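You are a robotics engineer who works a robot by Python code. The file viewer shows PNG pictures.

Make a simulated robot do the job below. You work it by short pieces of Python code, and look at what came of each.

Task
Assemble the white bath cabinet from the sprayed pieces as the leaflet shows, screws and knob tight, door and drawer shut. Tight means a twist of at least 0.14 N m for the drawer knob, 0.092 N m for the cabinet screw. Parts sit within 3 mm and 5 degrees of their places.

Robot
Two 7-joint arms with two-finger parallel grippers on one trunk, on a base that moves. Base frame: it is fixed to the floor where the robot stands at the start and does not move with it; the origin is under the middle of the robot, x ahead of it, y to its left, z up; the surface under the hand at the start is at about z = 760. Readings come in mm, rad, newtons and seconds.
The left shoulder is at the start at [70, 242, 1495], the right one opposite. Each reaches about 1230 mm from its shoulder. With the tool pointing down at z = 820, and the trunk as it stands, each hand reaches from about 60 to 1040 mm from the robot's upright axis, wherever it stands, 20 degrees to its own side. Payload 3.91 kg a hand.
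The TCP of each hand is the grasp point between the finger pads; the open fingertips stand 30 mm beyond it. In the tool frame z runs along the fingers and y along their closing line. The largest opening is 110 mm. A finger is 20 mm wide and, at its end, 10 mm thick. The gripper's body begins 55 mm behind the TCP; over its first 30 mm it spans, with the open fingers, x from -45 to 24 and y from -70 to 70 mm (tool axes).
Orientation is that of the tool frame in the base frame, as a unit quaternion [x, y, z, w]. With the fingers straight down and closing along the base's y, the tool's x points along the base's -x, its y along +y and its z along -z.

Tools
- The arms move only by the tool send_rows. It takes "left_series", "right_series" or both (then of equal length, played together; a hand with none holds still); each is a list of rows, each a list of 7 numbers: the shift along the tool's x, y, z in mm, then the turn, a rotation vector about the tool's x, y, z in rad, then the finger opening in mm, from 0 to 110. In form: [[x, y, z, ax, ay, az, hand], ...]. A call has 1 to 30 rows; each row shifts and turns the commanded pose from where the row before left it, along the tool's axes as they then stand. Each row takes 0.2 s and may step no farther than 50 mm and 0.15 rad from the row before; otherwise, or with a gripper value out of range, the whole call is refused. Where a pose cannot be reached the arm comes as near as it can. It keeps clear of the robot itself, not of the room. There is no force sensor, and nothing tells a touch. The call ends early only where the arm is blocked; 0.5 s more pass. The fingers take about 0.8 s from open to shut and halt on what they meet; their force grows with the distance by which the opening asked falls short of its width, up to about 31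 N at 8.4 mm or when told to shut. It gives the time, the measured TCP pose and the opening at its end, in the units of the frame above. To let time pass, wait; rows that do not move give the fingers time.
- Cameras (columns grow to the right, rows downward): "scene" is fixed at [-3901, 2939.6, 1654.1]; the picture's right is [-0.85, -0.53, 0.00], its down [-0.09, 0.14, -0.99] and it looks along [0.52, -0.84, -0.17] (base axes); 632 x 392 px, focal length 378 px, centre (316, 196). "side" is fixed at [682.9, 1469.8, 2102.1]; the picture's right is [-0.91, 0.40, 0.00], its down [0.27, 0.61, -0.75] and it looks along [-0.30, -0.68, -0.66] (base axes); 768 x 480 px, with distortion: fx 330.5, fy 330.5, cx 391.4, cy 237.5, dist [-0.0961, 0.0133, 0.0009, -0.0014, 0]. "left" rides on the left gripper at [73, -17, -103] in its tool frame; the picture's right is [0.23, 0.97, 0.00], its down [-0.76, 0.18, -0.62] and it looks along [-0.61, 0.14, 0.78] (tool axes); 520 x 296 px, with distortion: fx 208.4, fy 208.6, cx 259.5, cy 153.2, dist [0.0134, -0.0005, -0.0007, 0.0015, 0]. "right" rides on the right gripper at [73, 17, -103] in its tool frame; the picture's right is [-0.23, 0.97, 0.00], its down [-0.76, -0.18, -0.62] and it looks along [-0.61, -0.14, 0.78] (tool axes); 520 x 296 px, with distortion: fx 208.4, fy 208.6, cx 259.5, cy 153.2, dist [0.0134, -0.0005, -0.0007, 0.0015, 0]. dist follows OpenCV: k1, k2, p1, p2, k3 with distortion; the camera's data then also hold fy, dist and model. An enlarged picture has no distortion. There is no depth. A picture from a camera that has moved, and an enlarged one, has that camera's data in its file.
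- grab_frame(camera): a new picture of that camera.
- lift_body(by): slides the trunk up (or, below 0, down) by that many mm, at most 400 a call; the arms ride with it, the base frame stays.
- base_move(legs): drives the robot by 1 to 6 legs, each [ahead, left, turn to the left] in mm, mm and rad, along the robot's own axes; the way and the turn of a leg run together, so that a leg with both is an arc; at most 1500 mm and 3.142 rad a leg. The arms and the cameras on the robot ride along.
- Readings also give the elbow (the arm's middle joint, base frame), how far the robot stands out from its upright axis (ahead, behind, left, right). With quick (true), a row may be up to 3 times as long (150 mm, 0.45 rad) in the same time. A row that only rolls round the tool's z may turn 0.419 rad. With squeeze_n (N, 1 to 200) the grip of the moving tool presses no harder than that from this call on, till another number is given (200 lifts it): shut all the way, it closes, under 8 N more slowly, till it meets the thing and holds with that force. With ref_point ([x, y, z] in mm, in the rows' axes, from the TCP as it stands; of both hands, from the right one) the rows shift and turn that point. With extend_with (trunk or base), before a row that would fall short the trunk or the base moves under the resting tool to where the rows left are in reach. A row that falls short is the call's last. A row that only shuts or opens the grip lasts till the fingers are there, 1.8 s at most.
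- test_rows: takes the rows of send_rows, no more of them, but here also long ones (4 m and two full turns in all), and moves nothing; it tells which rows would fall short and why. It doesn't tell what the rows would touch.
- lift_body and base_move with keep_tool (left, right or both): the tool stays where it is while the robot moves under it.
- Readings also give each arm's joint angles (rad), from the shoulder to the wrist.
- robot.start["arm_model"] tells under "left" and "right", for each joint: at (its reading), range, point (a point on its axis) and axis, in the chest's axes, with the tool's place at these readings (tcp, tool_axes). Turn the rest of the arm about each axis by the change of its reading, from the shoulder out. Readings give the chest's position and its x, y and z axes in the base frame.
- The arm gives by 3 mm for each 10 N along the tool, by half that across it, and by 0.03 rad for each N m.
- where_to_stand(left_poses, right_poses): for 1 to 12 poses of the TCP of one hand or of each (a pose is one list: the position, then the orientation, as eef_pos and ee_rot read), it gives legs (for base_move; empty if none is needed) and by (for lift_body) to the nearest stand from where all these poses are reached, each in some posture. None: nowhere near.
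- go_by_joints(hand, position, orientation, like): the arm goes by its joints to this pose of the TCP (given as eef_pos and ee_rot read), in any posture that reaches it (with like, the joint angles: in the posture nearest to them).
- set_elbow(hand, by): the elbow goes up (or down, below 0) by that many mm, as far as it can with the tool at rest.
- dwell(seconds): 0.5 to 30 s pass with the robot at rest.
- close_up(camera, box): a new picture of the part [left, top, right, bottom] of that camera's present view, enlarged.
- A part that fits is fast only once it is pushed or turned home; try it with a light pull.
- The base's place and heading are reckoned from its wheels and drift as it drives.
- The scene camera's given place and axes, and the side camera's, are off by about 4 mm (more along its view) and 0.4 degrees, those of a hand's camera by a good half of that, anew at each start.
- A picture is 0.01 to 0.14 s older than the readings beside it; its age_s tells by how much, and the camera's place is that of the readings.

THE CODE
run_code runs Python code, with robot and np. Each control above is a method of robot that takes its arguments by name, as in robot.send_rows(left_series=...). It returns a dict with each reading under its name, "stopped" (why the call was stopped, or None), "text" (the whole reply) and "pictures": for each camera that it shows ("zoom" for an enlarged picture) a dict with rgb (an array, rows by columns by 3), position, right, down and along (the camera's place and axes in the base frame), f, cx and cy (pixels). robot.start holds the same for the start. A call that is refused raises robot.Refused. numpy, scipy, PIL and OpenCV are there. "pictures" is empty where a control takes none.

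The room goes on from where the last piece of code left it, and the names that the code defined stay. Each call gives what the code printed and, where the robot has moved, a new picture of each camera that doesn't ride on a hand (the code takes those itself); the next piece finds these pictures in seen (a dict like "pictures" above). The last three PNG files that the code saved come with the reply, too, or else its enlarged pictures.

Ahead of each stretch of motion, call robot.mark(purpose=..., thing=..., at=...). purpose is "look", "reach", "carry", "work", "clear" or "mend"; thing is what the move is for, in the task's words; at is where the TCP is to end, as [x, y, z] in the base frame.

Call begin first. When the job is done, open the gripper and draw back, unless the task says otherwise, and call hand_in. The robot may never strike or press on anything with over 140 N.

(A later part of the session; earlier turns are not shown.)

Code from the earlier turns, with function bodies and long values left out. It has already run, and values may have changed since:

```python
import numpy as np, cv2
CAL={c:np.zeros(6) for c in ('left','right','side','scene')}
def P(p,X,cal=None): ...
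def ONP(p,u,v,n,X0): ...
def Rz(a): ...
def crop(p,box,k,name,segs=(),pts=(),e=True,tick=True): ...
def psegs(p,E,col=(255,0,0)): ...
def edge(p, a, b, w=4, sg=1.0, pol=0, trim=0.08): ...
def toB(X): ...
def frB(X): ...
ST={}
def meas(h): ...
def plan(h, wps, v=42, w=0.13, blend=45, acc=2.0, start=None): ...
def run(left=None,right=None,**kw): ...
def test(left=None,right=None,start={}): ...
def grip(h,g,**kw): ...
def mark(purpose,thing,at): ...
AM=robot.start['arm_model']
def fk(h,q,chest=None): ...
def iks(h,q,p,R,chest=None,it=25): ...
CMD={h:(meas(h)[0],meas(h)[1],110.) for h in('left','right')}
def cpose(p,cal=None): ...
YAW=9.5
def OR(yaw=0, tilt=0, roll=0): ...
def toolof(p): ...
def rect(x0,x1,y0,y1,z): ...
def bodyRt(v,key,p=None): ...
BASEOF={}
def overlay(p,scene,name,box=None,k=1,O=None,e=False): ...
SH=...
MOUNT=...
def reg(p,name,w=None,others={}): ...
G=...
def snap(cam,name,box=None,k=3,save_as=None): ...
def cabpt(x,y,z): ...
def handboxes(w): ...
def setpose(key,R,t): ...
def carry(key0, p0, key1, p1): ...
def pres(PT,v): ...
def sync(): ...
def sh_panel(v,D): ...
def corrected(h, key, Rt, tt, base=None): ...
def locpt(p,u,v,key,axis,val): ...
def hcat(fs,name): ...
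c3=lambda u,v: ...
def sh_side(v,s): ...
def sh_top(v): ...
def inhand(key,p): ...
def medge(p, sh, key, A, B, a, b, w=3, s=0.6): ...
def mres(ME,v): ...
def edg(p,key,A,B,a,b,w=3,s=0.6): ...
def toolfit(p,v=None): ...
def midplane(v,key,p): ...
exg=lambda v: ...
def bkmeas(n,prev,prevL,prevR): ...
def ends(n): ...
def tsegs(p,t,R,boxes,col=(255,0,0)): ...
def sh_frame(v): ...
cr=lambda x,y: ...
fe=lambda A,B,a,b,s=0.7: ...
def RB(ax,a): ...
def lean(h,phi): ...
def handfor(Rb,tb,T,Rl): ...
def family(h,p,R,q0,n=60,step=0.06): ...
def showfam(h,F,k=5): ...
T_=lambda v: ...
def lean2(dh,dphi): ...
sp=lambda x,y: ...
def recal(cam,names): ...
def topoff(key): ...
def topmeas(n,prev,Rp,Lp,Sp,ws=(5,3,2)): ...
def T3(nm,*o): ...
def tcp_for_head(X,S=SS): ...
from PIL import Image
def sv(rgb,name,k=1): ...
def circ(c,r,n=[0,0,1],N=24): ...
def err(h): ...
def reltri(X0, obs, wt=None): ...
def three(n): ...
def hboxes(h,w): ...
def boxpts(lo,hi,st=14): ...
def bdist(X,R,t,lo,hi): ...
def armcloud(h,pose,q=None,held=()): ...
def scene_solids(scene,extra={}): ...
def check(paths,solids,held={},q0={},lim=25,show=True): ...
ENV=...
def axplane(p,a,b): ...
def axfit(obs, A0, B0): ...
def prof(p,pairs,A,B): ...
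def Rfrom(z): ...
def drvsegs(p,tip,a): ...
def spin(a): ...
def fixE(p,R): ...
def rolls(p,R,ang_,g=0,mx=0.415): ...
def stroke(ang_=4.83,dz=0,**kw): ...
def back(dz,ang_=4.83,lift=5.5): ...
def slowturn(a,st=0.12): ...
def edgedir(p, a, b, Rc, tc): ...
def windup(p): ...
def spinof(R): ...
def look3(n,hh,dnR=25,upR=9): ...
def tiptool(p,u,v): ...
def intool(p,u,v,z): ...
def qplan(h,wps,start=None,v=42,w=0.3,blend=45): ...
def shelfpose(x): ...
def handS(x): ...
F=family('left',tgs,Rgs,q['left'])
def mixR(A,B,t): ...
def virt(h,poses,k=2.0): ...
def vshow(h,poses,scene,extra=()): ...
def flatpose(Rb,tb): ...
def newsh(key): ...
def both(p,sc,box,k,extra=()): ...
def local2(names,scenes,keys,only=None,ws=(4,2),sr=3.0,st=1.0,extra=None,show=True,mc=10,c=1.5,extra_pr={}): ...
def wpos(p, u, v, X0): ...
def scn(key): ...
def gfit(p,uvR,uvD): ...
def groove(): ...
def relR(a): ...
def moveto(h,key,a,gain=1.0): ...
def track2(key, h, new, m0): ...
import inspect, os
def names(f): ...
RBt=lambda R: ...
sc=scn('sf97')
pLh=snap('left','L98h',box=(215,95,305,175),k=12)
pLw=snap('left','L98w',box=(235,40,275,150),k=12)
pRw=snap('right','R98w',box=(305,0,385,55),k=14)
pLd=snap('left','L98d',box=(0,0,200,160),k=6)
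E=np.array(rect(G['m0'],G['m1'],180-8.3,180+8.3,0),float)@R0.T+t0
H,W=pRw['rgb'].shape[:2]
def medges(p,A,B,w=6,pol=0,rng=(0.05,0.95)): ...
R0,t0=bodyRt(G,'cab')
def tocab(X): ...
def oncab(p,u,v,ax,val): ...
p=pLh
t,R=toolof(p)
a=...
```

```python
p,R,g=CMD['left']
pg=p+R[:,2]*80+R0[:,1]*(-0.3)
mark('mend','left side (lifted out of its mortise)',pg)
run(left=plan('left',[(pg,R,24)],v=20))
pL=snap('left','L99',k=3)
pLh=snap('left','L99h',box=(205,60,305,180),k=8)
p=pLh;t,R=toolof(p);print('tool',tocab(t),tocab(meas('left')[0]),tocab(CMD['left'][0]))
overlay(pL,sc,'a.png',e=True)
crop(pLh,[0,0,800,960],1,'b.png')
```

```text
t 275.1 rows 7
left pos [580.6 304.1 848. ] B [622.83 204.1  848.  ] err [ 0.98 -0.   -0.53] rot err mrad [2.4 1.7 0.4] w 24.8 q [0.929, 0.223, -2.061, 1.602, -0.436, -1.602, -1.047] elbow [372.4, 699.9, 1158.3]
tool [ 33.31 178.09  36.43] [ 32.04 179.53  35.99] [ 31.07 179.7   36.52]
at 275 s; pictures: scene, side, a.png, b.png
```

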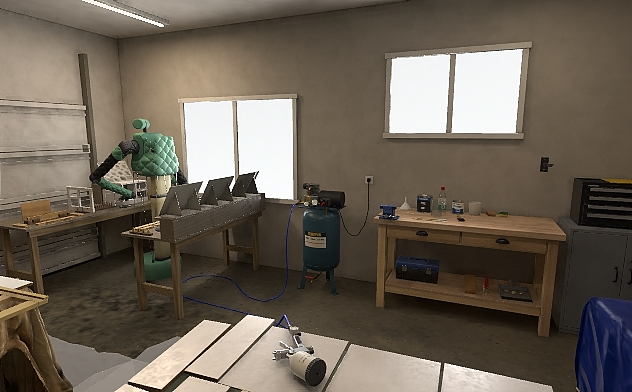

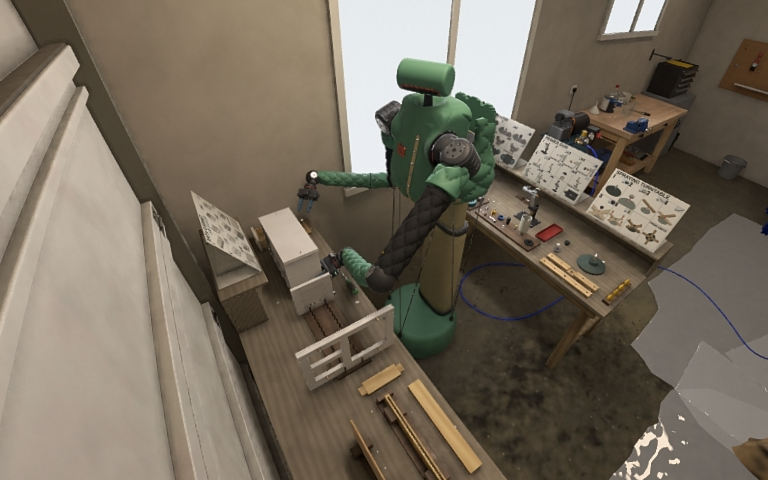

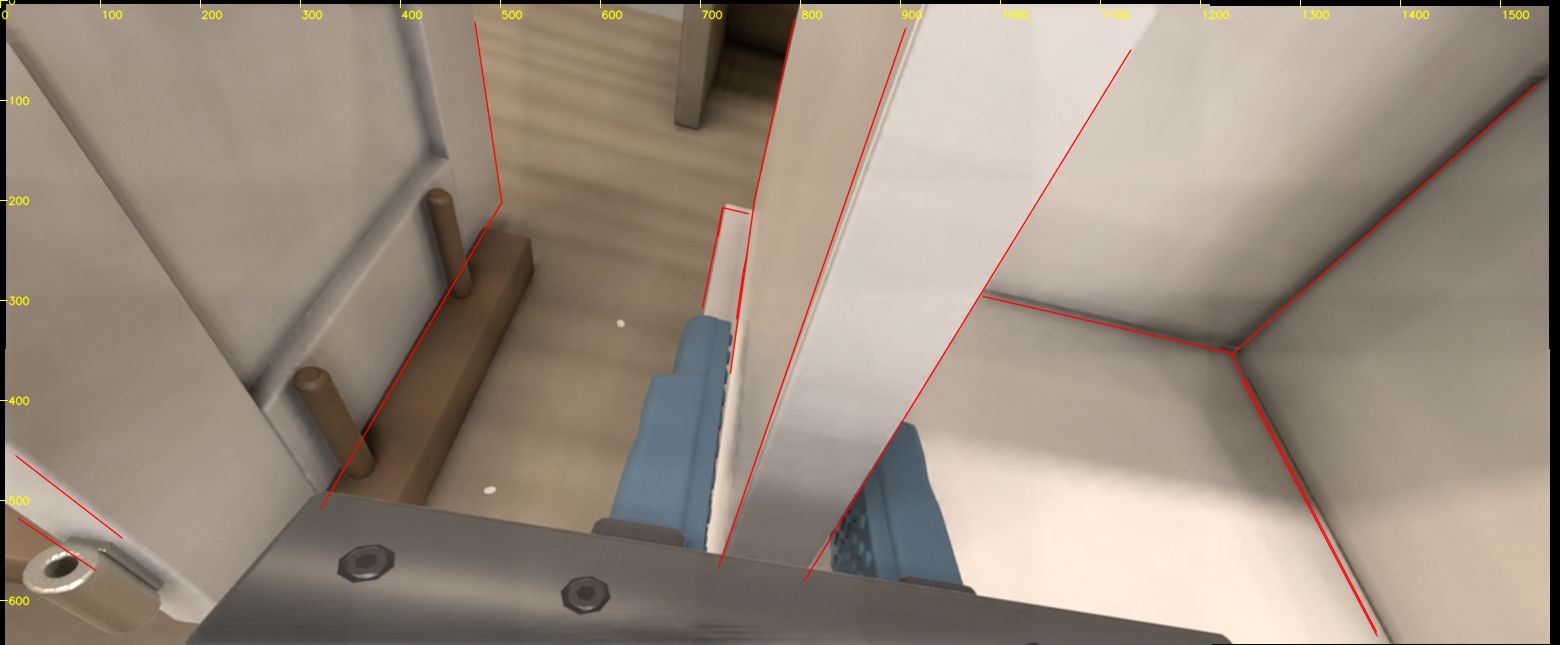

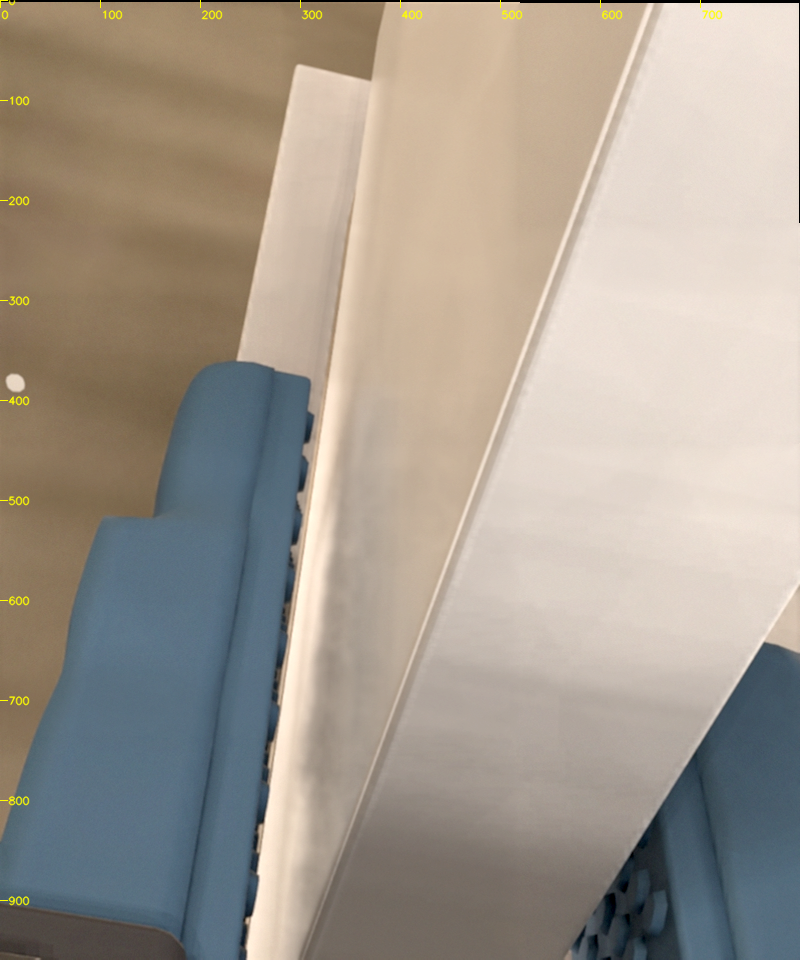

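```python
p=pLh
for nm,(a,b),ax,val in [('base outer top edge',((296,70),(238,355)),2,0),('side outer bottom edge',((358,190),(255,900)),2,7.2),('side outer front edge',((645,10),(305,950)),0,0.0),('side inner front',((797,590),(570,950)),0,0.0)]:
    a2,b2,r=edge(p,a,b,6);print(nm,a2.round(1),b2.round(1),round(r,2),oncab(p,*a2,ax,val).round(2),oncab(p,*b2,ax,val).round(2))
print(tocab(t),tocab(t+R[:,2]*25),(R0.T@R).round(4))
```

```text
base outer top edge [289.7  92.5] [241.9 331.7] 0.08 [165.1  198.97   0.  ] [113.17 199.01   0.  ]
side outer bottom edge [347.3 246.4] [261.7 842.3] 0.15 [124.46 188.17   7.2 ] [ 35.73 187.94   7.2 ]
side outer front edge [622.5  86.9] [333.9 874.7] 0.08 [  0.   185.93 109.39] [  0.   186.82  60.71]
side inner front [777.9 618.2] [587.9 920.4] 0.11 [  0.   171.85  87.17] [ -0.   172.35  60.42]
[ 33.31 178.09  36.43] [ 57.44 178.16  29.9 ] [[ 0.26  0.    0.97]
 [-0.   -1.    0.  ]
 [ 0.97 -0.   -0.26]]
at 275 s; pictures: none, as the robot has not moved
```

```python
mark('mend','left side (lifted out of its mortise)',CMD['left'][0])
grip('left',0,squeeze_n=7)
pLh=snap('left','L100h',box=(205,60,305,180),k=8)
pRw=snap('right','R100w',box=(305,0,385,55),k=12)
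crop(pLh,[0,0,800,960],1,'a.png');crop(pRw,[0,0,960,660],1,'b.png')
```

```text
t 276.3 rows 1
left pos [580.6 304.8 846.5] B [622.94 204.79 846.5 ] err [ 0.98  0.7  -2.03] rot err mrad [4.  6.3 4.5] w 15.2 q [0.927, 0.225, -2.061, 1.602, -0.436, -1.604, -1.049] elbow [372.4, 699.9, 1158.3]
at 276 s; pictures: scene, side, a.png, b.png
```

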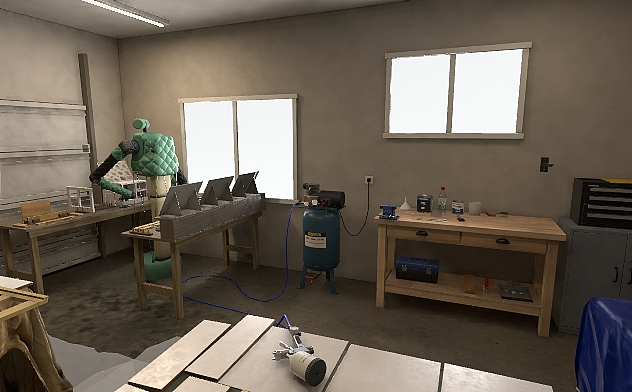

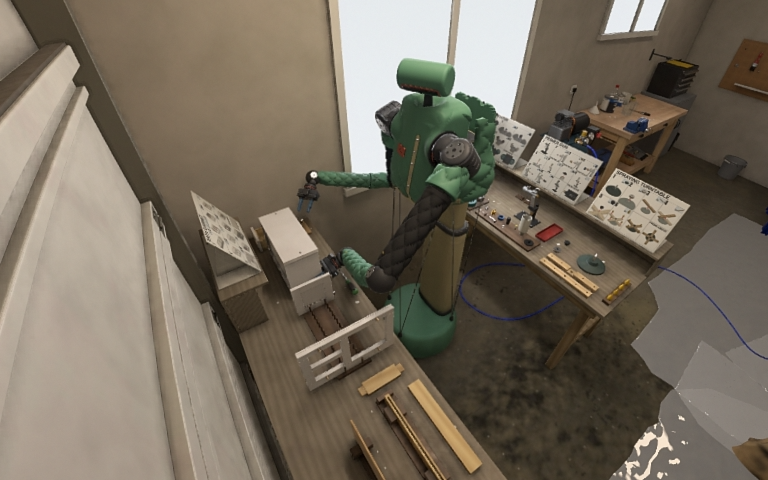

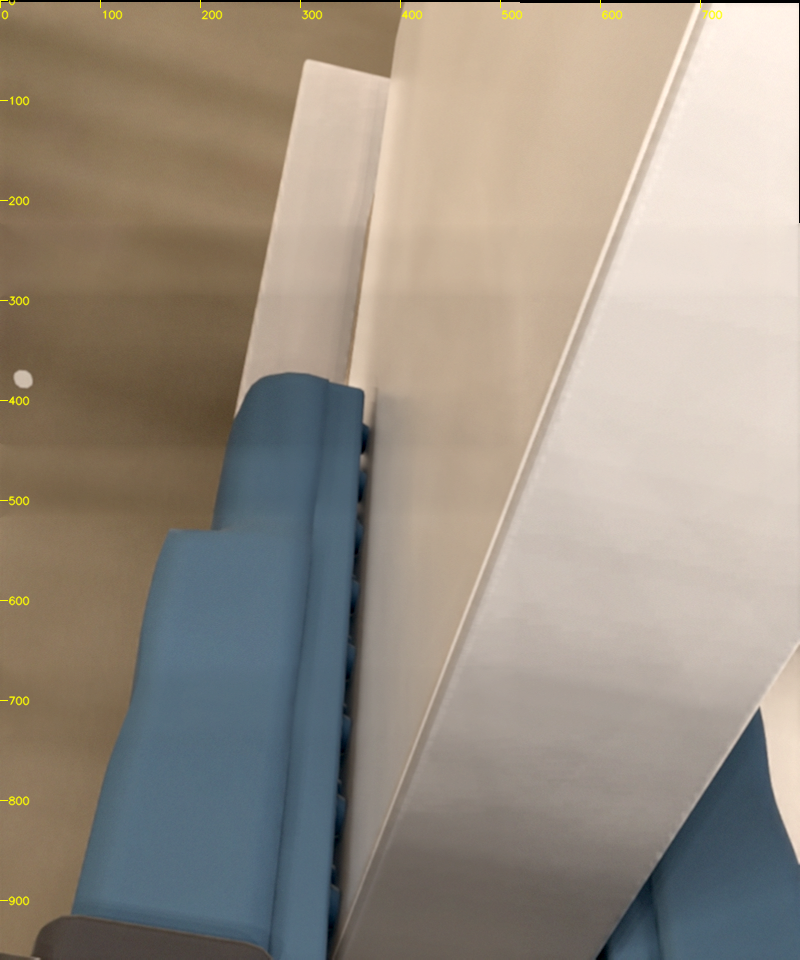

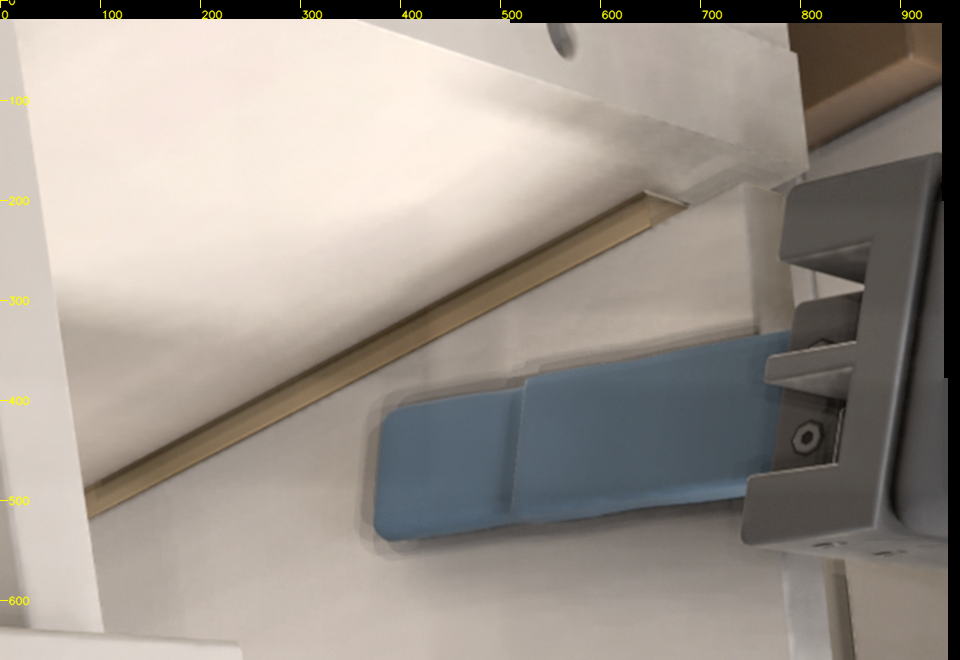

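```python
p,R,g=CMD['left']
pg=p+np.array([0,0,-8.5])+R0[:,1]*0.3
mark('mend','left side (lifted out of its mortise)',pg)
run(left=plan('left',[(pg,R,0)],v=3),squeeze_n=12)
pLh=snap('left','L101h',box=(205,60,305,180),k=8)
pRw=snap('right','R101w',box=(305,0,385,55),k=12)
pR=snap('right','R101',k=3);pS=snap('side','S101',box=(250,198,345,290),k=10);pL=snap('left','L101',k=3)
for k in ['ls','dv','rs','tp']:
    G[k+'Y']=np.array(G[k+'F'],float).copy();BASEOF[k+'Y']='cab'
def scY(extra=()): return [('base','cab'),('lside','lsY'),('div','dvY'),('rside','rsY'),('back','bkF'),('top','tpY'),('door','do'),('frame','fr')]+list(extra)
sc=scY([('shelfF','sf97')])
u=local2(['L101','R101','S101'],[sc]*3,{'lsY':[1,1,1.5,0.4,0.2,0.3],'tpY':[1,1.5,1.5,0.4,0.2,0.3],'dvY':[.3,.3,.1,0.4,0.1,0.2],'rsY':[.3,.3,.1,0.4,0.1,0.2],'sf97':[2,2,2,0.5,0.5,0.5]})
crop(pRw,[0,0,960,660],1,'b.png');overlay(pR,sc,'a.png',e=True);overlay(pS,sc,'c.png',e=True)
```

```text
t 277.6 rows 5
left pos [581.  305.  841.1] B [623.37 204.92 841.1 ] err [1.43 0.6  1.07] rot err mrad [-2.   1.4 -0.5] w 15.1 q [0.922, 0.223, -2.061, 1.588, -0.445, -1.592, -1.037] elbow [368.8, 698.9, 1155.2]
lsY [0.22, 179.72, 0.18, -0.38, 0.13, 0.12] +- [0.23, 0.23, 0.38, 0.1, 0.08, 0.09]
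tpY [0.31, -0.41, 200.35, 0.08, 0.03, 0.01] +- [0.18, 0.3, 0.19, 0.04, 0.08, 0.04]
dvY [-0.2, -20.05, -0.0, 0.21, 0.05, 0.16] +- [0.2, 0.22, 0.09, 0.16, 0.07, 0.14]
rsY [-0.22, -179.97, -0.05, 0.16, 0.01, -0.16] +- [0.2, 0.2, 0.1, 0.09, 0.08, 0.09]
sf97 [-23.9, -97.97, 98.88, 0.46, -0.12, 0.49] +- [0.93, 0.87, 0.42, 0.15, 0.16, 0.29]
dp_L101 [-5.42, -2.59, -0.62, -0.58, 0.45, -1.62] +- [0.96, 1.35, 1.07, 0.19, 0.31, 0.25]
dp_R101 [1.99, 2.41, 0.4, -0.52, -0.65, 0.96] +- [0.47, 1.07, 0.57, 0.35, 0.18, 0.37]
dp_S101 [-0.02, -0.1, 0.02, -0.0, -0.05, 0.11] +- [0.27, 0.33, 0.3, 0.43, 0.46, 0.5]
rms 0.82 max 2.22
at 278 s; pictures: scene, side, b.png, a.png, c.png
```

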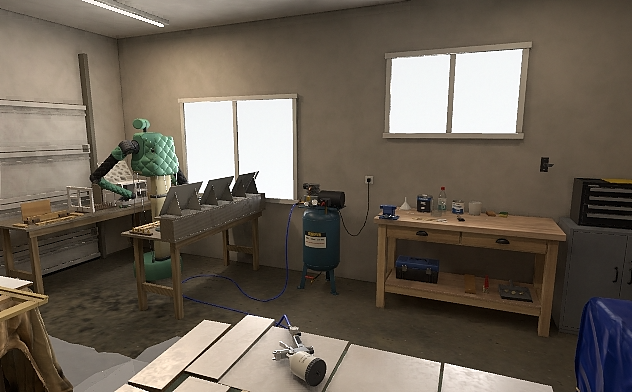

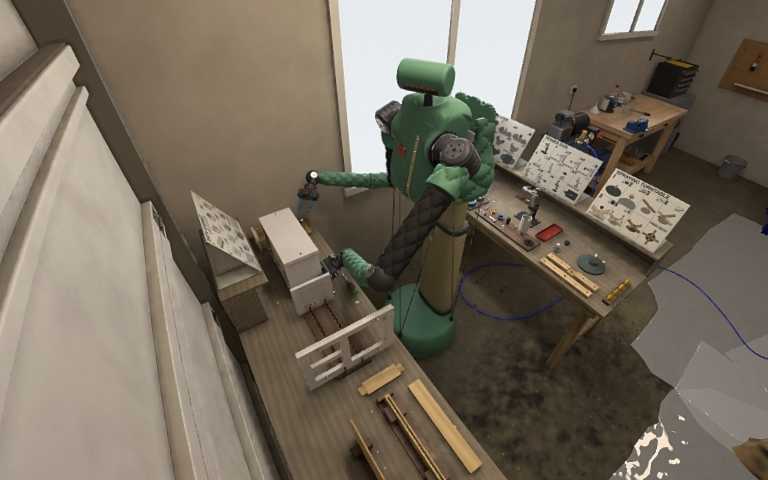

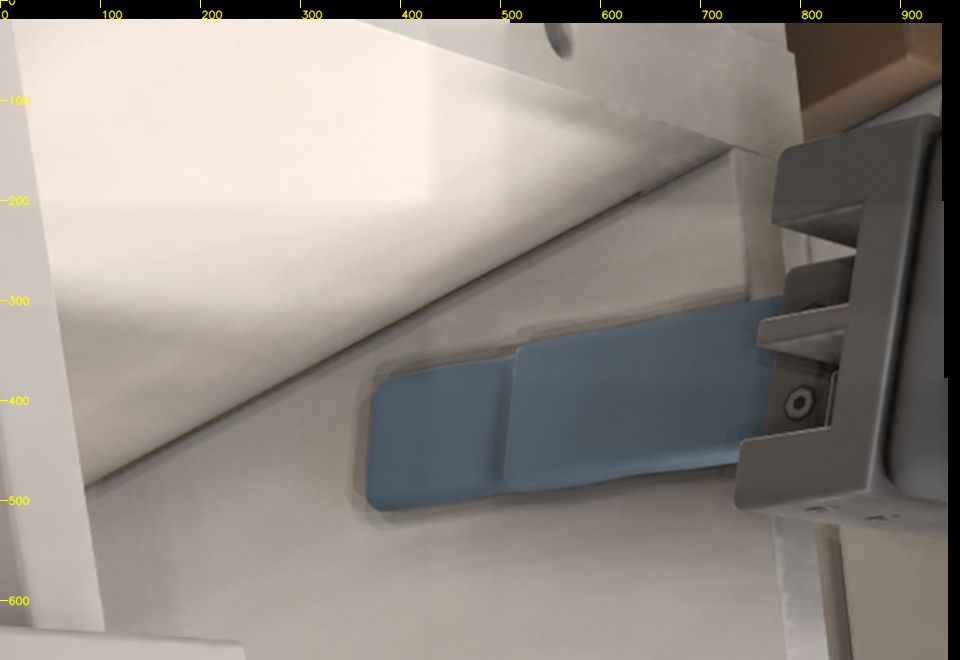

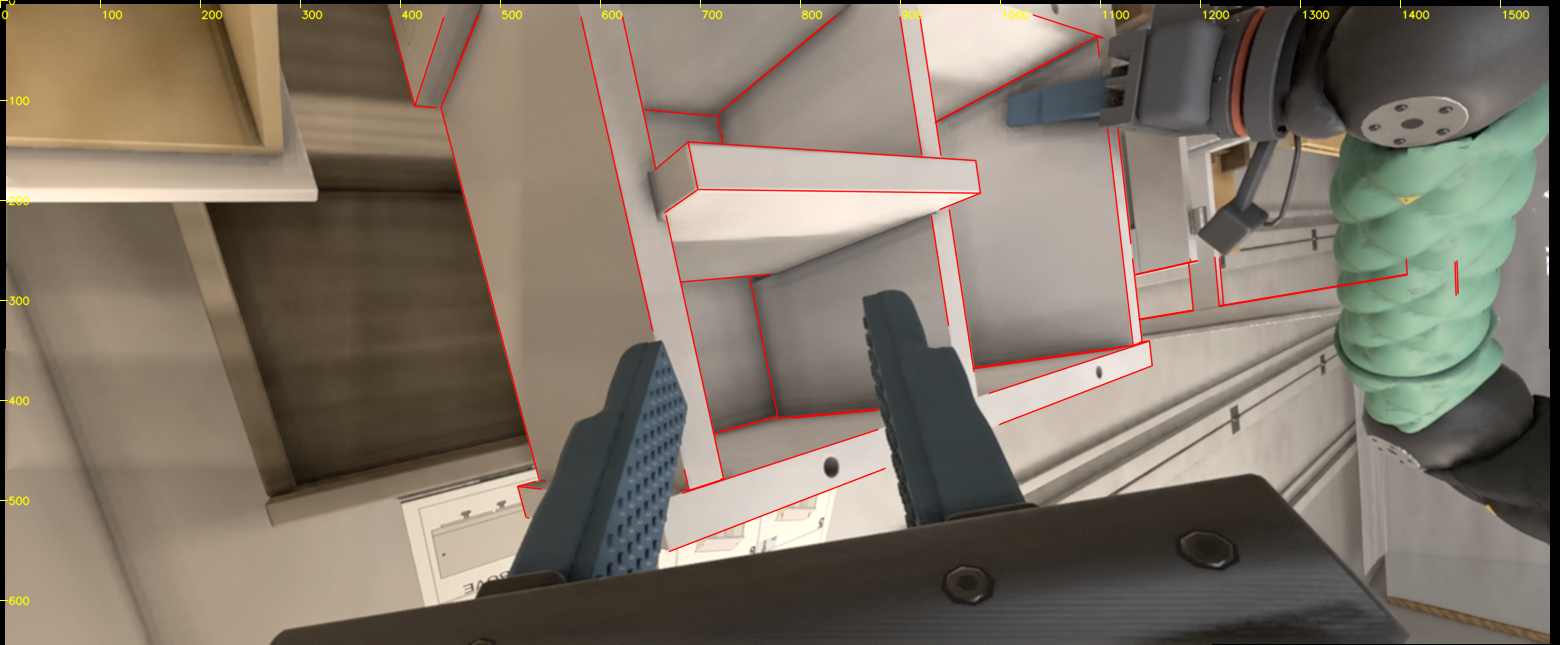

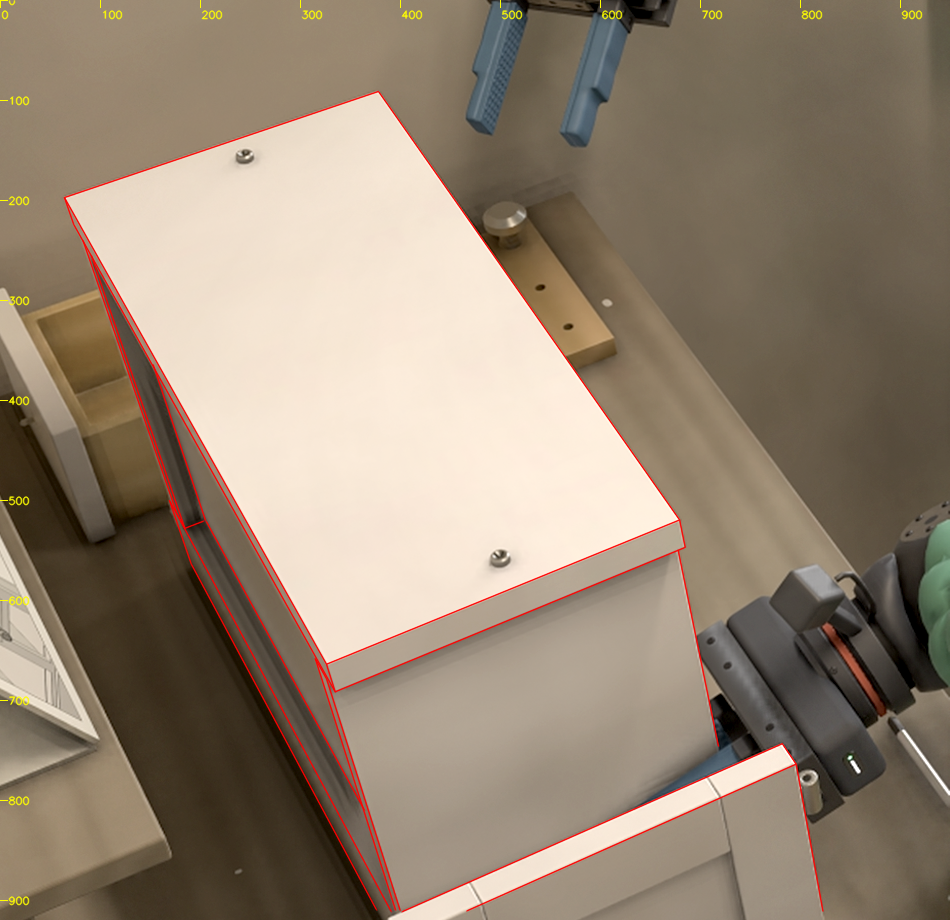

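```python
Rf,tf=bodyRt(G,'fr');print('frame',toB(tf),(Rz(-YAW)@Rf).round(3),SH['frame'](G)[0])
def frpt(x,y,z,key='fr'):
    R,t=bodyRt(G,key);return t+R@np.array([x,y,z],float)
print(np.array(AM['left']['range']).round(2).tolist())
SOLY=scene_solids(scY([('shelfF','sf97')]),{**ENV,'driver':([462,150,760],[494,366,790]),'rack':([600,300,760],[760,730,818]),'knob':([470,-360,760],[520,-230,800]),'drawer':([632,-375,760],[800,-225,845])})
p,R,g=CMD['left']
for tilt in (75,62):
    RgF=OR(90,tilt,180);print((Rz(-YAW)@RgF).round(2))
    pgF=frpt(-8,-19.6,143)-RgF[:,2]*8;print(toB(pgF))
    phF=pgF-RgF[:,2]*110
    wps=[(p-R[:,2]*72,R,34,30),(frB([535,260,1000]),mixR(R,RgF,0.2),45),(frB([610,430,1060]),mixR(R,RgF,0.7),55),(phF,RgF,55)]
    plL=plan('left',wps,v=46,w=0.14,blend=[25,60,60,0],start=(p,R,34))
    q=check({'left':plL},SOLY,lim=30)
    q=check({'left':plan('left',[(pgF,RgF,55)],start=plL[-1])},SOLY,lim=30,q0=q)
    # carry
    RcF=Rz(-90)@RgF
    pe=cabpt(-8,-19.6,143)-RcF[:,2]*8
    wps=[(pgF+[0,0,55],RgF,0),(frB([540,600,1030]),RcF,0),(frB([535,100,1030]),RcF,0),(pe-frB([20,0,0]),RcF,0),(pe,RcF,0)]
    q=check({'left':plan('left',wps,start=(pgF,RgF,0))},{},lim=30,q0=q)
```

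```text
frame [678.89 701.35 827.45] [[-0.01 -1.    0.  ]
 [ 1.   -0.01 -0.  ]
 [ 0.    0.    1.  ]] [([np.float64(-15.86478642094848), np.float64(-200.03769653143829), np.float64(-49.878137583594054)], [0, np.float64(200.03769653143829), np.float64(1.8802725720370552)]), ([np.float64(-15.86478642094848), np.float64(-200.03769653143829), np.float64(189.6071436313205)], [0, np.float64(200.03769653143829), np.float64(218.27923151950273)]), ([np.float64(-15.86478642094848), np.float64(165.2857707631833), np.float64(1.8802725720370552)], [0, np.float64(200.03769653143829), np.float64(189.6071436313205)]), ([np.float64(-15.86478642094848), np.float64(-200.03769653143829), np.float64(1.8802725720370552)], [0, np.float64(-165.2857707631833), np.float64(189.6071436313205)]), ([np.float64(-15.86478642094848), np.float64(-34.143935275308344), np.float64(1.8802725720370552)], [0, np.float64(-5.042145379923917), np.float64(189.6071436313205)]), ([np.float64(-15.86478642094848), np.float64(-165.2857707631833), np.float64(83.43215929790472)], [0, np.float64(-34.143935275308344), np.float64(107.5514075327197)]), ([np.float64(-21.86478642094848), np.float64(-200.03769653143829), np.float64(208.27923151950273)], [np.float64(-15.86478642094848), np.float64(200.03769653143829), np.float64(218.27923151950273)])]
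[[-1.15, 2.97], [-0.4, 2.57], [-2.57, 2.57], [0.03, 2.51], [-2.86, 2.86], [-2.01, 2.01], [-3.0, 3.0]]
[[-0.    1.   -0.  ]
 [ 0.26  0.    0.97]
 [ 0.97  0.   -0.26]]
[698.97 685.44 972.44]
left N 17 end q [ 0.27  0.1  -0.38  1.58 -1.18 -2.   -1.69] elbowB [239. 579. 978.] ikerr 0.1 margins {6: 0.0}
   near ('left', 'hand', 'cab') (12.1, 0)
   near ('left', 'hand', 'lsY') (7.1, 2)
   near ('left', 'arm', 'fr') (26.2, 5)
left N 5 end q [ 0.23  0.2  -0.29  1.56 -1.08 -1.89 -1.65] elbowB [219. 636. 979.] ikerr 0.1 margins {6: 0.01}
   near ('left', 'hand', 'fr') (12.9, 4)
left N 30 end q [ 0.11 -0.13 -1.03  1.57 -1.15 -1.12 -1.9 ] elbowB [141. 435. 961.] ikerr 0.1 margins {6: 0.11}
[[-0.    1.   -0.  ]
 [ 0.47  0.    0.88]
 [ 0.88  0.   -0.47]]
[698.97 686.1  974.12]
left N 17 end q [ 0.27  0.07 -0.29  1.69 -1.02 -2.01 -1.76] elbowB [240. 566. 977.] ikerr 0.1 margins {6: 0.0}
   near ('left', 'hand', 'cab') (12.1, 0)
   near ('left', 'hand', 'lsY') (7.0, 2)
   near ('left', 'arm', 'fr') (27.4, 5)
left N 5 end q [ 0.22  0.15 -0.19  1.63 -0.92 -1.87 -1.7 ] elbowB [216. 614. 974.] ikerr 0.1 margins {6: 0.01}
   near ('left', 'hand', 'fr') (12.9, 4)
left N 30 end q [ 0.09 -0.18 -0.96  1.62 -0.92 -1.19 -2.1 ] elbowB [131. 412. 964.] ikerr 0.1 margins {6: 0.11}
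at 278 s; pictures: none, as the robot has not moved
```

```python
p,R,g=CMD['left']
for tilt,back_,mid in ((70,70,0.5),(70,70,0.35),(60,70,0.4),(50,70,0.4)):
    RgF=OR(90,tilt,180)
    pgF=frpt(-8,-19.6,143)-RgF[:,2]*8
    phF=pgF-RgF[:,2]*back_
    wps=[(p-R[:,2]*72,R,34,30),(frB([535,270,990]),mixR(R,RgF,0.1),45),(frB([600,470,1040]),mixR(R,RgF,mid),55),(phF,RgF,55)]
    plL=plan('left',wps,v=46,w=0.14,blend=[25,60,60,0],start=(p,R,34))
    print('---',tilt,back_,mid)
    q=check({'left':plL},SOLY,lim=30)
    qq=np.array(ST['left_joint angles']);L=[]
    for a in plL: qq,e=iks('left',qq,a[0],a[1]);L.append(round(qq[5],2))
    print(L)
F=family('left',phF,RgF,q);showfam('left',F)
```

```text
--- 70 70 0.5
left N 18 end q [ 0.27  0.17 -0.36  1.62 -1.03 -2.   -1.68] elbowB [237. 615. 981.] ikerr 0.1 margins {6: 0.0}
   near ('left', 'hand', 'cab') (12.1, 0)
   near ('left', 'hand', 'lsY') (7.1, 2)
   near ('left', 'hand', 'do') (27.1, 7)
[np.float64(-1.6), np.float64(-1.65), np.float64(-1.71), np.float64(-1.78), np.float64(-1.85), np.float64(-1.93), np.float64(-2.0), np.float64(-2.0), np.float64(-2.0), np.float64(-2.0), np.float64(-2.0), np.float64(-2.0), np.float64(-2.0), np.float64(-1.99), np.float64(-1.99), np.float64(-1.99), np.float64(-1.99), np.float64(-2.0)]
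--- 70 70 0.35
left N 19 end q [ 0.27  0.17 -0.36  1.62 -1.03 -2.   -1.67] elbowB [237. 617. 982.] ikerr 0.1 margins {6: 0.0}
   near ('left', 'hand', 'cab') (12.2, 0)
   near ('left', 'hand', 'lsY') (6.6, 2)
   near ('left', 'hand', 'do') (27.8, 5)
[np.float64(-1.6), np.float64(-1.65), np.float64(-1.71), np.float64(-1.79), np.float64(-1.86), np.float64(-1.93), np.float64(-1.97), np.float64(-1.99), np.float64(-1.99), np.float64(-1.99), np.float64(-2.0), np.float64(-2.0), np.float64(-2.01), np.float64(-2.0), np.float64(-2.0), np.float64(-1.99), np.float64(-1.99), np.float64(-1.99), np.float64(-2.0)]
--- 60 70 0.4
left N 19 end q [ 0.27  0.15 -0.29  1.69 -0.9  -2.01 -1.71] elbowB [237. 609. 980.] ikerr 0.1 margins {6: 0.0}
   near ('left', 'hand', 'cab') (12.1, 0)
   near ('left', 'hand', 'lsY') (7.0, 2)
   near ('left', 'hand', 'do') (26.9, 7)
[np.float64(-1.6), np.float64(-1.65), np.float64(-1.71), np.float64(-1.78), np.float64(-1.85), np.float64(-1.91), np.float64(-1.96), np.float64(-1.99), np.float64(-1.99), np.float64(-1.99), np.float64(-1.99), np.float64(-2.01), np.float64(-2.01), np.float64(-2.0), np.float64(-2.0), np.float64(-2.0), np.float64(-1.99), np.float64(-1.99), np.float64(-2.01)]
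--- 50 70 0.4
left N 19 end q [ 0.26  0.1  -0.18  1.74 -0.8  -1.99 -1.76] elbowB [237. 586. 978.] ikerr 0.1 margins {6: 0.0}
   near ('left', 'hand', 'cab') (12.1, 0)
   near ('left', 'hand', 'lsY') (6.8, 2)
   near ('left', 'hand', 'do') (27.3, 7)
   near ('left', 'hand', 'fr') (22.3, 18)
[np.float64(-1.6), np.float64(-1.65), np.float64(-1.71), np.float64(-1.78), np.float64(-1.84), np.float64(-1.9), np.float64(-1.94), np.float64(-1.96), np.float64(-1.98), np.float64(-1.98), np.float64(-2.0), np.float64(-2.0), np.float64(-2.0), np.float64(-2.0), np.float64(-2.0), np.float64(-2.0), np.float64(-2.0), np.float64(-1.99), np.float64(-1.99)]
Traceback (most recent call last):
  File "code200", line 13, in <module>
    F=family('left',phF,RgF,q);showfam('left',F)
  File "code64", line 4, in family
    q,e=iks(h,q0,p,R,it=200)
        ~~~^^^^^^^^^^^^^^^^^
TypeError: float() argument must be a string or a real number, not 'dict'
at 278 s; pictures: none, as the robot has not moved
```

```python
for tilt in (70,55):
    RgF=OR(90,tilt,180)
    pgF=frpt(-8,-19.6,143)-RgF[:,2]*8
    phF=pgF-RgF[:,2]*70
    print(tilt);F=family('left',phF,RgF,q['left']);showfam('left',F)
print('now');F=family('left',CMD['left'][0],CMD['left'][1],ST['left_joint angles']);showfam('left',F)
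print(toB(fk('left',ST['left_joint angles'])[2]).round())
```

```text
70
[ 0.26  0.16 -0.35  1.62 -1.04 -1.99 -1.68] [235. 611. 980.]
[ 0.23  0.03 -0.2   1.62 -1.2  -1.86 -1.75] [218. 544. 969.]
[ 0.21 -0.12 -0.05  1.62 -1.35 -1.71 -1.8 ] [208. 472. 970.]
[ 0.21 -0.27  0.1   1.62 -1.49 -1.55 -1.82] [206. 400. 983.]
55
[ 0.26  0.12 -0.23  1.72 -0.86 -1.99 -1.74] [235. 593. 978.]
[ 0.24 -0.02 -0.09  1.72 -1.02 -1.87 -1.84] [225. 521. 971.]
[ 0.23 -0.17  0.05  1.72 -1.16 -1.72 -1.92] [221. 446. 978.]
[ 0.25 -0.33  0.2   1.72 -1.29 -1.57 -1.97] [226. 372. 998.]
now
[ 1.25 -0.07 -2.56  1.59  0.04 -1.68 -0.57] [ 562.  475. 1291.]
[ 1.17  0.04 -2.42  1.59 -0.12 -1.67 -0.72] [ 549.  531. 1251.]
[ 1.07  0.14 -2.26  1.59 -0.27 -1.64 -0.87] [ 523.  580. 1208.]
[ 0.95  0.21 -2.09  1.59 -0.41 -1.59 -1.01] [ 487.  620. 1163.]
[ 0.82  0.27 -1.92  1.59 -0.54 -1.53 -1.14] [ 443.  648. 1120.]
[ 0.69  0.31 -1.73  1.59 -0.66 -1.44 -1.26] [ 391.  665. 1078.]
[ 0.54  0.32 -1.55  1.59 -0.78 -1.35 -1.37] [ 335.  670. 1040.]
[ 0.4   0.3  -1.36  1.59 -0.88 -1.24 -1.48] [ 276.  662. 1007.]
[ 0.26  0.26 -1.17  1.59 -0.98 -1.12 -1.57] [215. 642. 979.]
[ 0.13  0.19 -0.99  1.59 -1.08 -0.98 -1.67] [154. 609. 959.]
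[ 0.02  0.1  -0.81  1.59 -1.17 -0.84 -1.75] [ 96. 564. 948.]
[-0.09 -0.02 -0.65  1.59 -1.26 -0.68 -1.84] [ 44. 507. 947.]
[-0.17 -0.15 -0.49  1.59 -1.35 -0.52 -1.91] [  3. 441. 957.]
[-0.24 -0.29 -0.34  1.59 -1.44 -0.35 -1.98] [-25. 371. 978.]
[[  61.  449. 1487.]
 [  61.  535. 1488.]
 [ 187.  571. 1393.]
 [ 477.  624. 1152.]
 [ 483.  494. 1052.]
 [ 434.  202.  886.]
 [ 487.  202.  872.]]
at 278 s; pictures: none, as the robot has not moved
```

```python
p,R,g=CMD['left']
RgF=OR(90,68,180)
pgF=frpt(-8,-19.6,145)-RgF[:,2]*8
phF=pgF-RgF[:,2]*65
wps=[(p-R[:,2]*72,R,34,30),(frB([535,270,990]),mixR(R,RgF,0.1),45),(frB([600,490,1035]),mixR(R,RgF,0.4),55),(phF,RgF,55)]
plL=plan('left',wps,v=44,w=0.13,blend=[25,60,60,0],start=(p,R,34))
q=check({'left':plL},SOLY,lim=40)
qq=np.array(ST['left_joint angles'])
for a in plL: qq,e=iks('left',qq,a[0],a[1]);print(toB(a[0]).round(),qq.round(2),toB(fk('left',qq)[2][3]).round())
test(left=plL)
# right push
Rp=OR(20,70)
lead=max([np.array([x,y,29.5]) for x in(-9,9) for y in(-8,8)],key=lambda v:(Rp@v)@R0[:,0]);print(lead)
pp0=cabpt(-24-9,-99.5,99.5)-Rp@lead;pp1=cabpt(2.2,-100,99.5)-Rp@lead
plR=plan('right',[(pp0,Rp,0)],v=30)
plR2=plan('right',[(pp1,Rp,0)],v=6,start=plR[-1])
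print(len(plR),len(plR2),toB(pp0),toB(pp1),[round(a[2]) for a in plR])
check({'right':plR+plR2},SOLY,lim=30)
```

```text
left N 20 end q [ 0.26  0.17 -0.34  1.63 -1.   -2.   -1.68] elbowB [236. 616. 981.] ikerr 0.1 margins {6: 0.01}
   near ('left', 'hand', 'cab') (12.0, 0)
   near ('left', 'hand', 'lsY') (7.1, 2)
   near ('left', 'hand', 'driver') (36.6, 0)
   near ('left', 'hand', 'do') (23.0, 7)
   near ('left', 'hand', 'fr') (29.9, 19)
[612. 205. 843.] [ 0.92  0.23 -2.06  1.61 -0.44 -1.6  -1.04] [ 477.  628. 1153.]
[586. 204. 850.] [ 0.91  0.24 -2.07  1.66 -0.45 -1.65 -1.05] [ 474.  631. 1150.]
[558. 207. 862.] [ 0.91  0.25 -2.08  1.72 -0.46 -1.71 -1.07] [ 470.  636. 1147.]
[547. 223. 896.] [ 0.93  0.28 -2.06  1.82 -0.45 -1.78 -1.1 ] [ 474.  654. 1157.]
[542. 242. 934.] [ 0.95  0.32 -2.04  1.91 -0.43 -1.85 -1.13] [ 478.  674. 1171.]
[540. 266. 969.] [ 0.97  0.36 -2.01  1.99 -0.4  -1.91 -1.15] [ 479.  696. 1183.]
[545. 300. 993.] [ 0.98  0.42 -1.98  2.05 -0.38 -1.96 -1.15] [ 476.  725. 1195.]
[ 555.  339. 1004.] [ 0.98  0.48 -1.95  2.08 -0.35 -1.99 -1.13] [ 467.  755. 1204.]
[ 567.  379. 1012.] [ 0.93  0.56 -1.85  2.1  -0.37 -1.99 -1.17] [ 438.  792. 1195.]
[ 579.  419. 1020.] [ 0.87  0.63 -1.75  2.11 -0.38 -1.99 -1.2 ] [ 410.  824. 1190.]
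[ 592.  459. 1028.] [ 0.8   0.68 -1.63  2.11 -0.38 -1.99 -1.24] [ 380.  849. 1181.]
[ 607.  492. 1029.] [ 0.67  0.7  -1.42  2.08 -0.43 -2.   -1.31] [ 337.  856. 1150.]
[ 620.  517. 1027.] [ 0.51  0.66 -1.19  2.04 -0.5  -2.   -1.41] [ 294.  842. 1106.]
[ 634.  536. 1023.] [ 0.39  0.59 -0.99  1.98 -0.59 -2.   -1.5 ] [ 260.  813. 1067.]
[ 647.  554. 1018.] [ 0.31  0.5  -0.82  1.92 -0.68 -1.99 -1.57] [ 234.  774. 1033.]
[ 660.  572. 1014.] [ 0.26  0.41 -0.68  1.86 -0.77 -1.99 -1.63] [ 221.  732. 1008.]
[ 673.  590. 1009.] [ 0.24  0.32 -0.55  1.79 -0.86 -1.99 -1.66] [217. 689. 992.]
[ 686.  608. 1004.] [ 0.24  0.23 -0.44  1.71 -0.94 -1.99 -1.69] [222. 648. 982.]
[ 696.  621. 1001.] [ 0.25  0.17 -0.35  1.65 -1.   -1.99 -1.69] [230. 619. 980.]
[ 699.  625. 1000.] [ 0.26  0.17 -0.34  1.63 -1.   -2.   -1.68] [236. 616. 981.]
test 20 every row is in reach
[-9.  -8.  29.5]
7 8 [527.46 -78.27 913.06] [562.66 -78.6  913.07] [44, 37, 28, 18, 9, 2, 0]
right N 15 end q [-0.29 -0.05  0.43  1.97  1.07 -0.89 -1.1 ] elbowB [-61.  66. 956.] ikerr 0.1 margins {}
   near ('right', 'hand', 'sf97') (-5.6, 13)
at 278 s; pictures: scene, side
```

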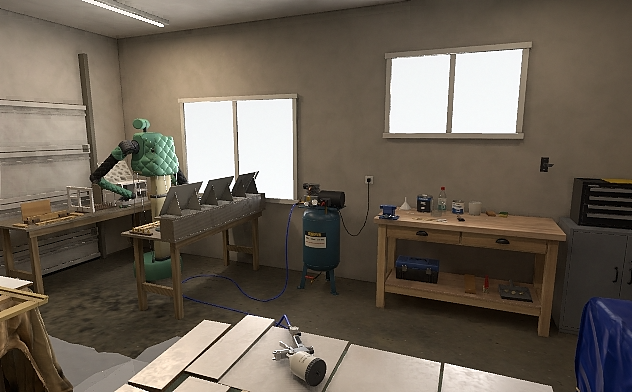

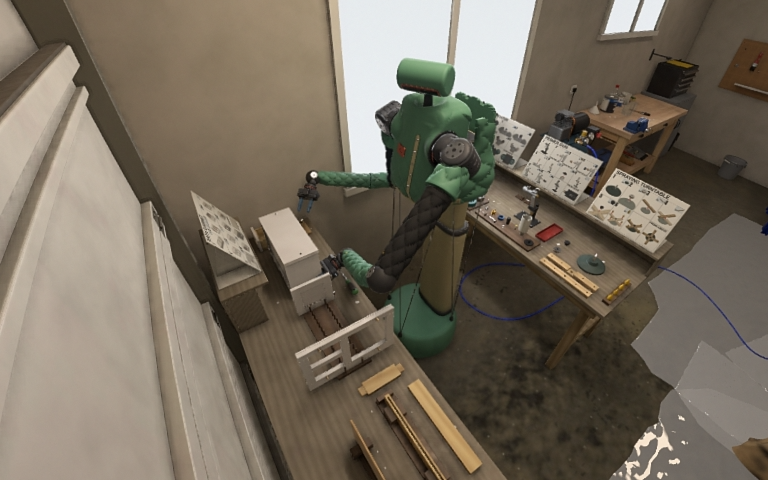

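```python
p,R,g=CMD['left']
mark('clear','left side',p-R[:,2]*72)
grip('left',34)
pmid=frB([535,300,1000]);Rmid=mixR(R,RgF,0.1)
plL=plan('left',[(p-R[:,2]*72,R,34,30),(pmid,Rmid,45)],v=36,w=0.13,blend=[25,0])
plR=plan('right',[(pp0,Rp,0),(pp1,Rp,0,7)],v=30,blend=[4,0])
print(len(plL),len(plR))
check({'left':plL,'right':plR},SOLY,lim=25)
mark('work','shelf',pp1)
run(left=plL,right=plR)
pR=snap('right','R102',k=3);pS=snap('side','S102',box=(250,198,345,290),k=10);pL=snap('left','L102',k=3)
G['sfF']=np.array([0.7,-100,99,0,0,0.]);BASEOF['sfF']=BASEOF['sf97']
sc=scY([('shelfF','sfF')])
u=local2(['R102','S102'],[sc]*2,{'sfF':[2,1,1,0.3,0.3,0.5]})
overlay(pR,sc,'a.png',e=True);overlay(pL,sc,'b.png',e=True);overlay(pS,sc,'c.png',e=True)
```

```text
t 278.3 rows 1
left pos [580.7 305.3 840.8] B [623.13 205.27 840.8 ] err [1.13 0.9  0.77] rot err mrad [-0.2  3.1  3.6] w 34.4 q [0.92, 0.223, -2.063, 1.588, -0.445, -1.592, -1.037] elbow [367.5, 701.8, 1156.0]
9 11
left N 9 end q [ 1.    0.43 -2.01  2.09 -0.4  -1.94 -1.16] elbowB [ 479.  731. 1204.] ikerr 0.0 margins {6: 0.07}
right N 11 end q [-0.29 -0.05  0.43  1.97  1.07 -0.89 -1.1 ] elbowB [-61.  66. 956.] ikerr 0.1 margins {}
   near ('left', 'hand', 'cab') (11.6, 0)
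   near ('left', 'hand', 'lsY') (7.6, 2)
   near ('right', 'hand', 'sf97') (-5.6, 10)
t 282.5 rows 11
left pos [479.6 385.5 999.2] B [536.65 301.06 999.2 ] err [ 1.45  1.31 -0.8 ] rot err mrad [-3.6 -0.8  1.6] w 45.2 q [0.871, 0.461, -1.888, 2.075, -0.52, -1.894, -1.278] elbow [312.6, 814.0, 1162.5]
right pos [567.5  17.1 913.3] B [562.54 -76.8  913.3 ] err [-0.42  1.76  0.23] rot err mrad [-1.5 -1.1  2.2] w 0.1 q [-0.302, -0.049, 0.433, 1.962, 1.105, -0.88, -1.129] elbow [-75.3, 58.2, 969.3]
sfF [-0.88, -99.62, 99.15, 0.23, 0.05, -0.09] +- [0.3, 0.27, 0.18, 0.11, 0.1, 0.42]
dp_R102 [0.97, 0.3, 0.29, -1.2, -0.18, 0.13] +- [0.44, 0.86, 0.53, 0.14, 0.11, 0.26]
dp_S102 [-0.05, -0.06, -0.22, 0.27, -0.17, -0.11] +- [0.26, 0.31, 0.26, 0.41, 0.44, 0.49]
rms 1.01 max 2.2
at 283 s; pictures: scene, side, a.png, b.png, c.png
```

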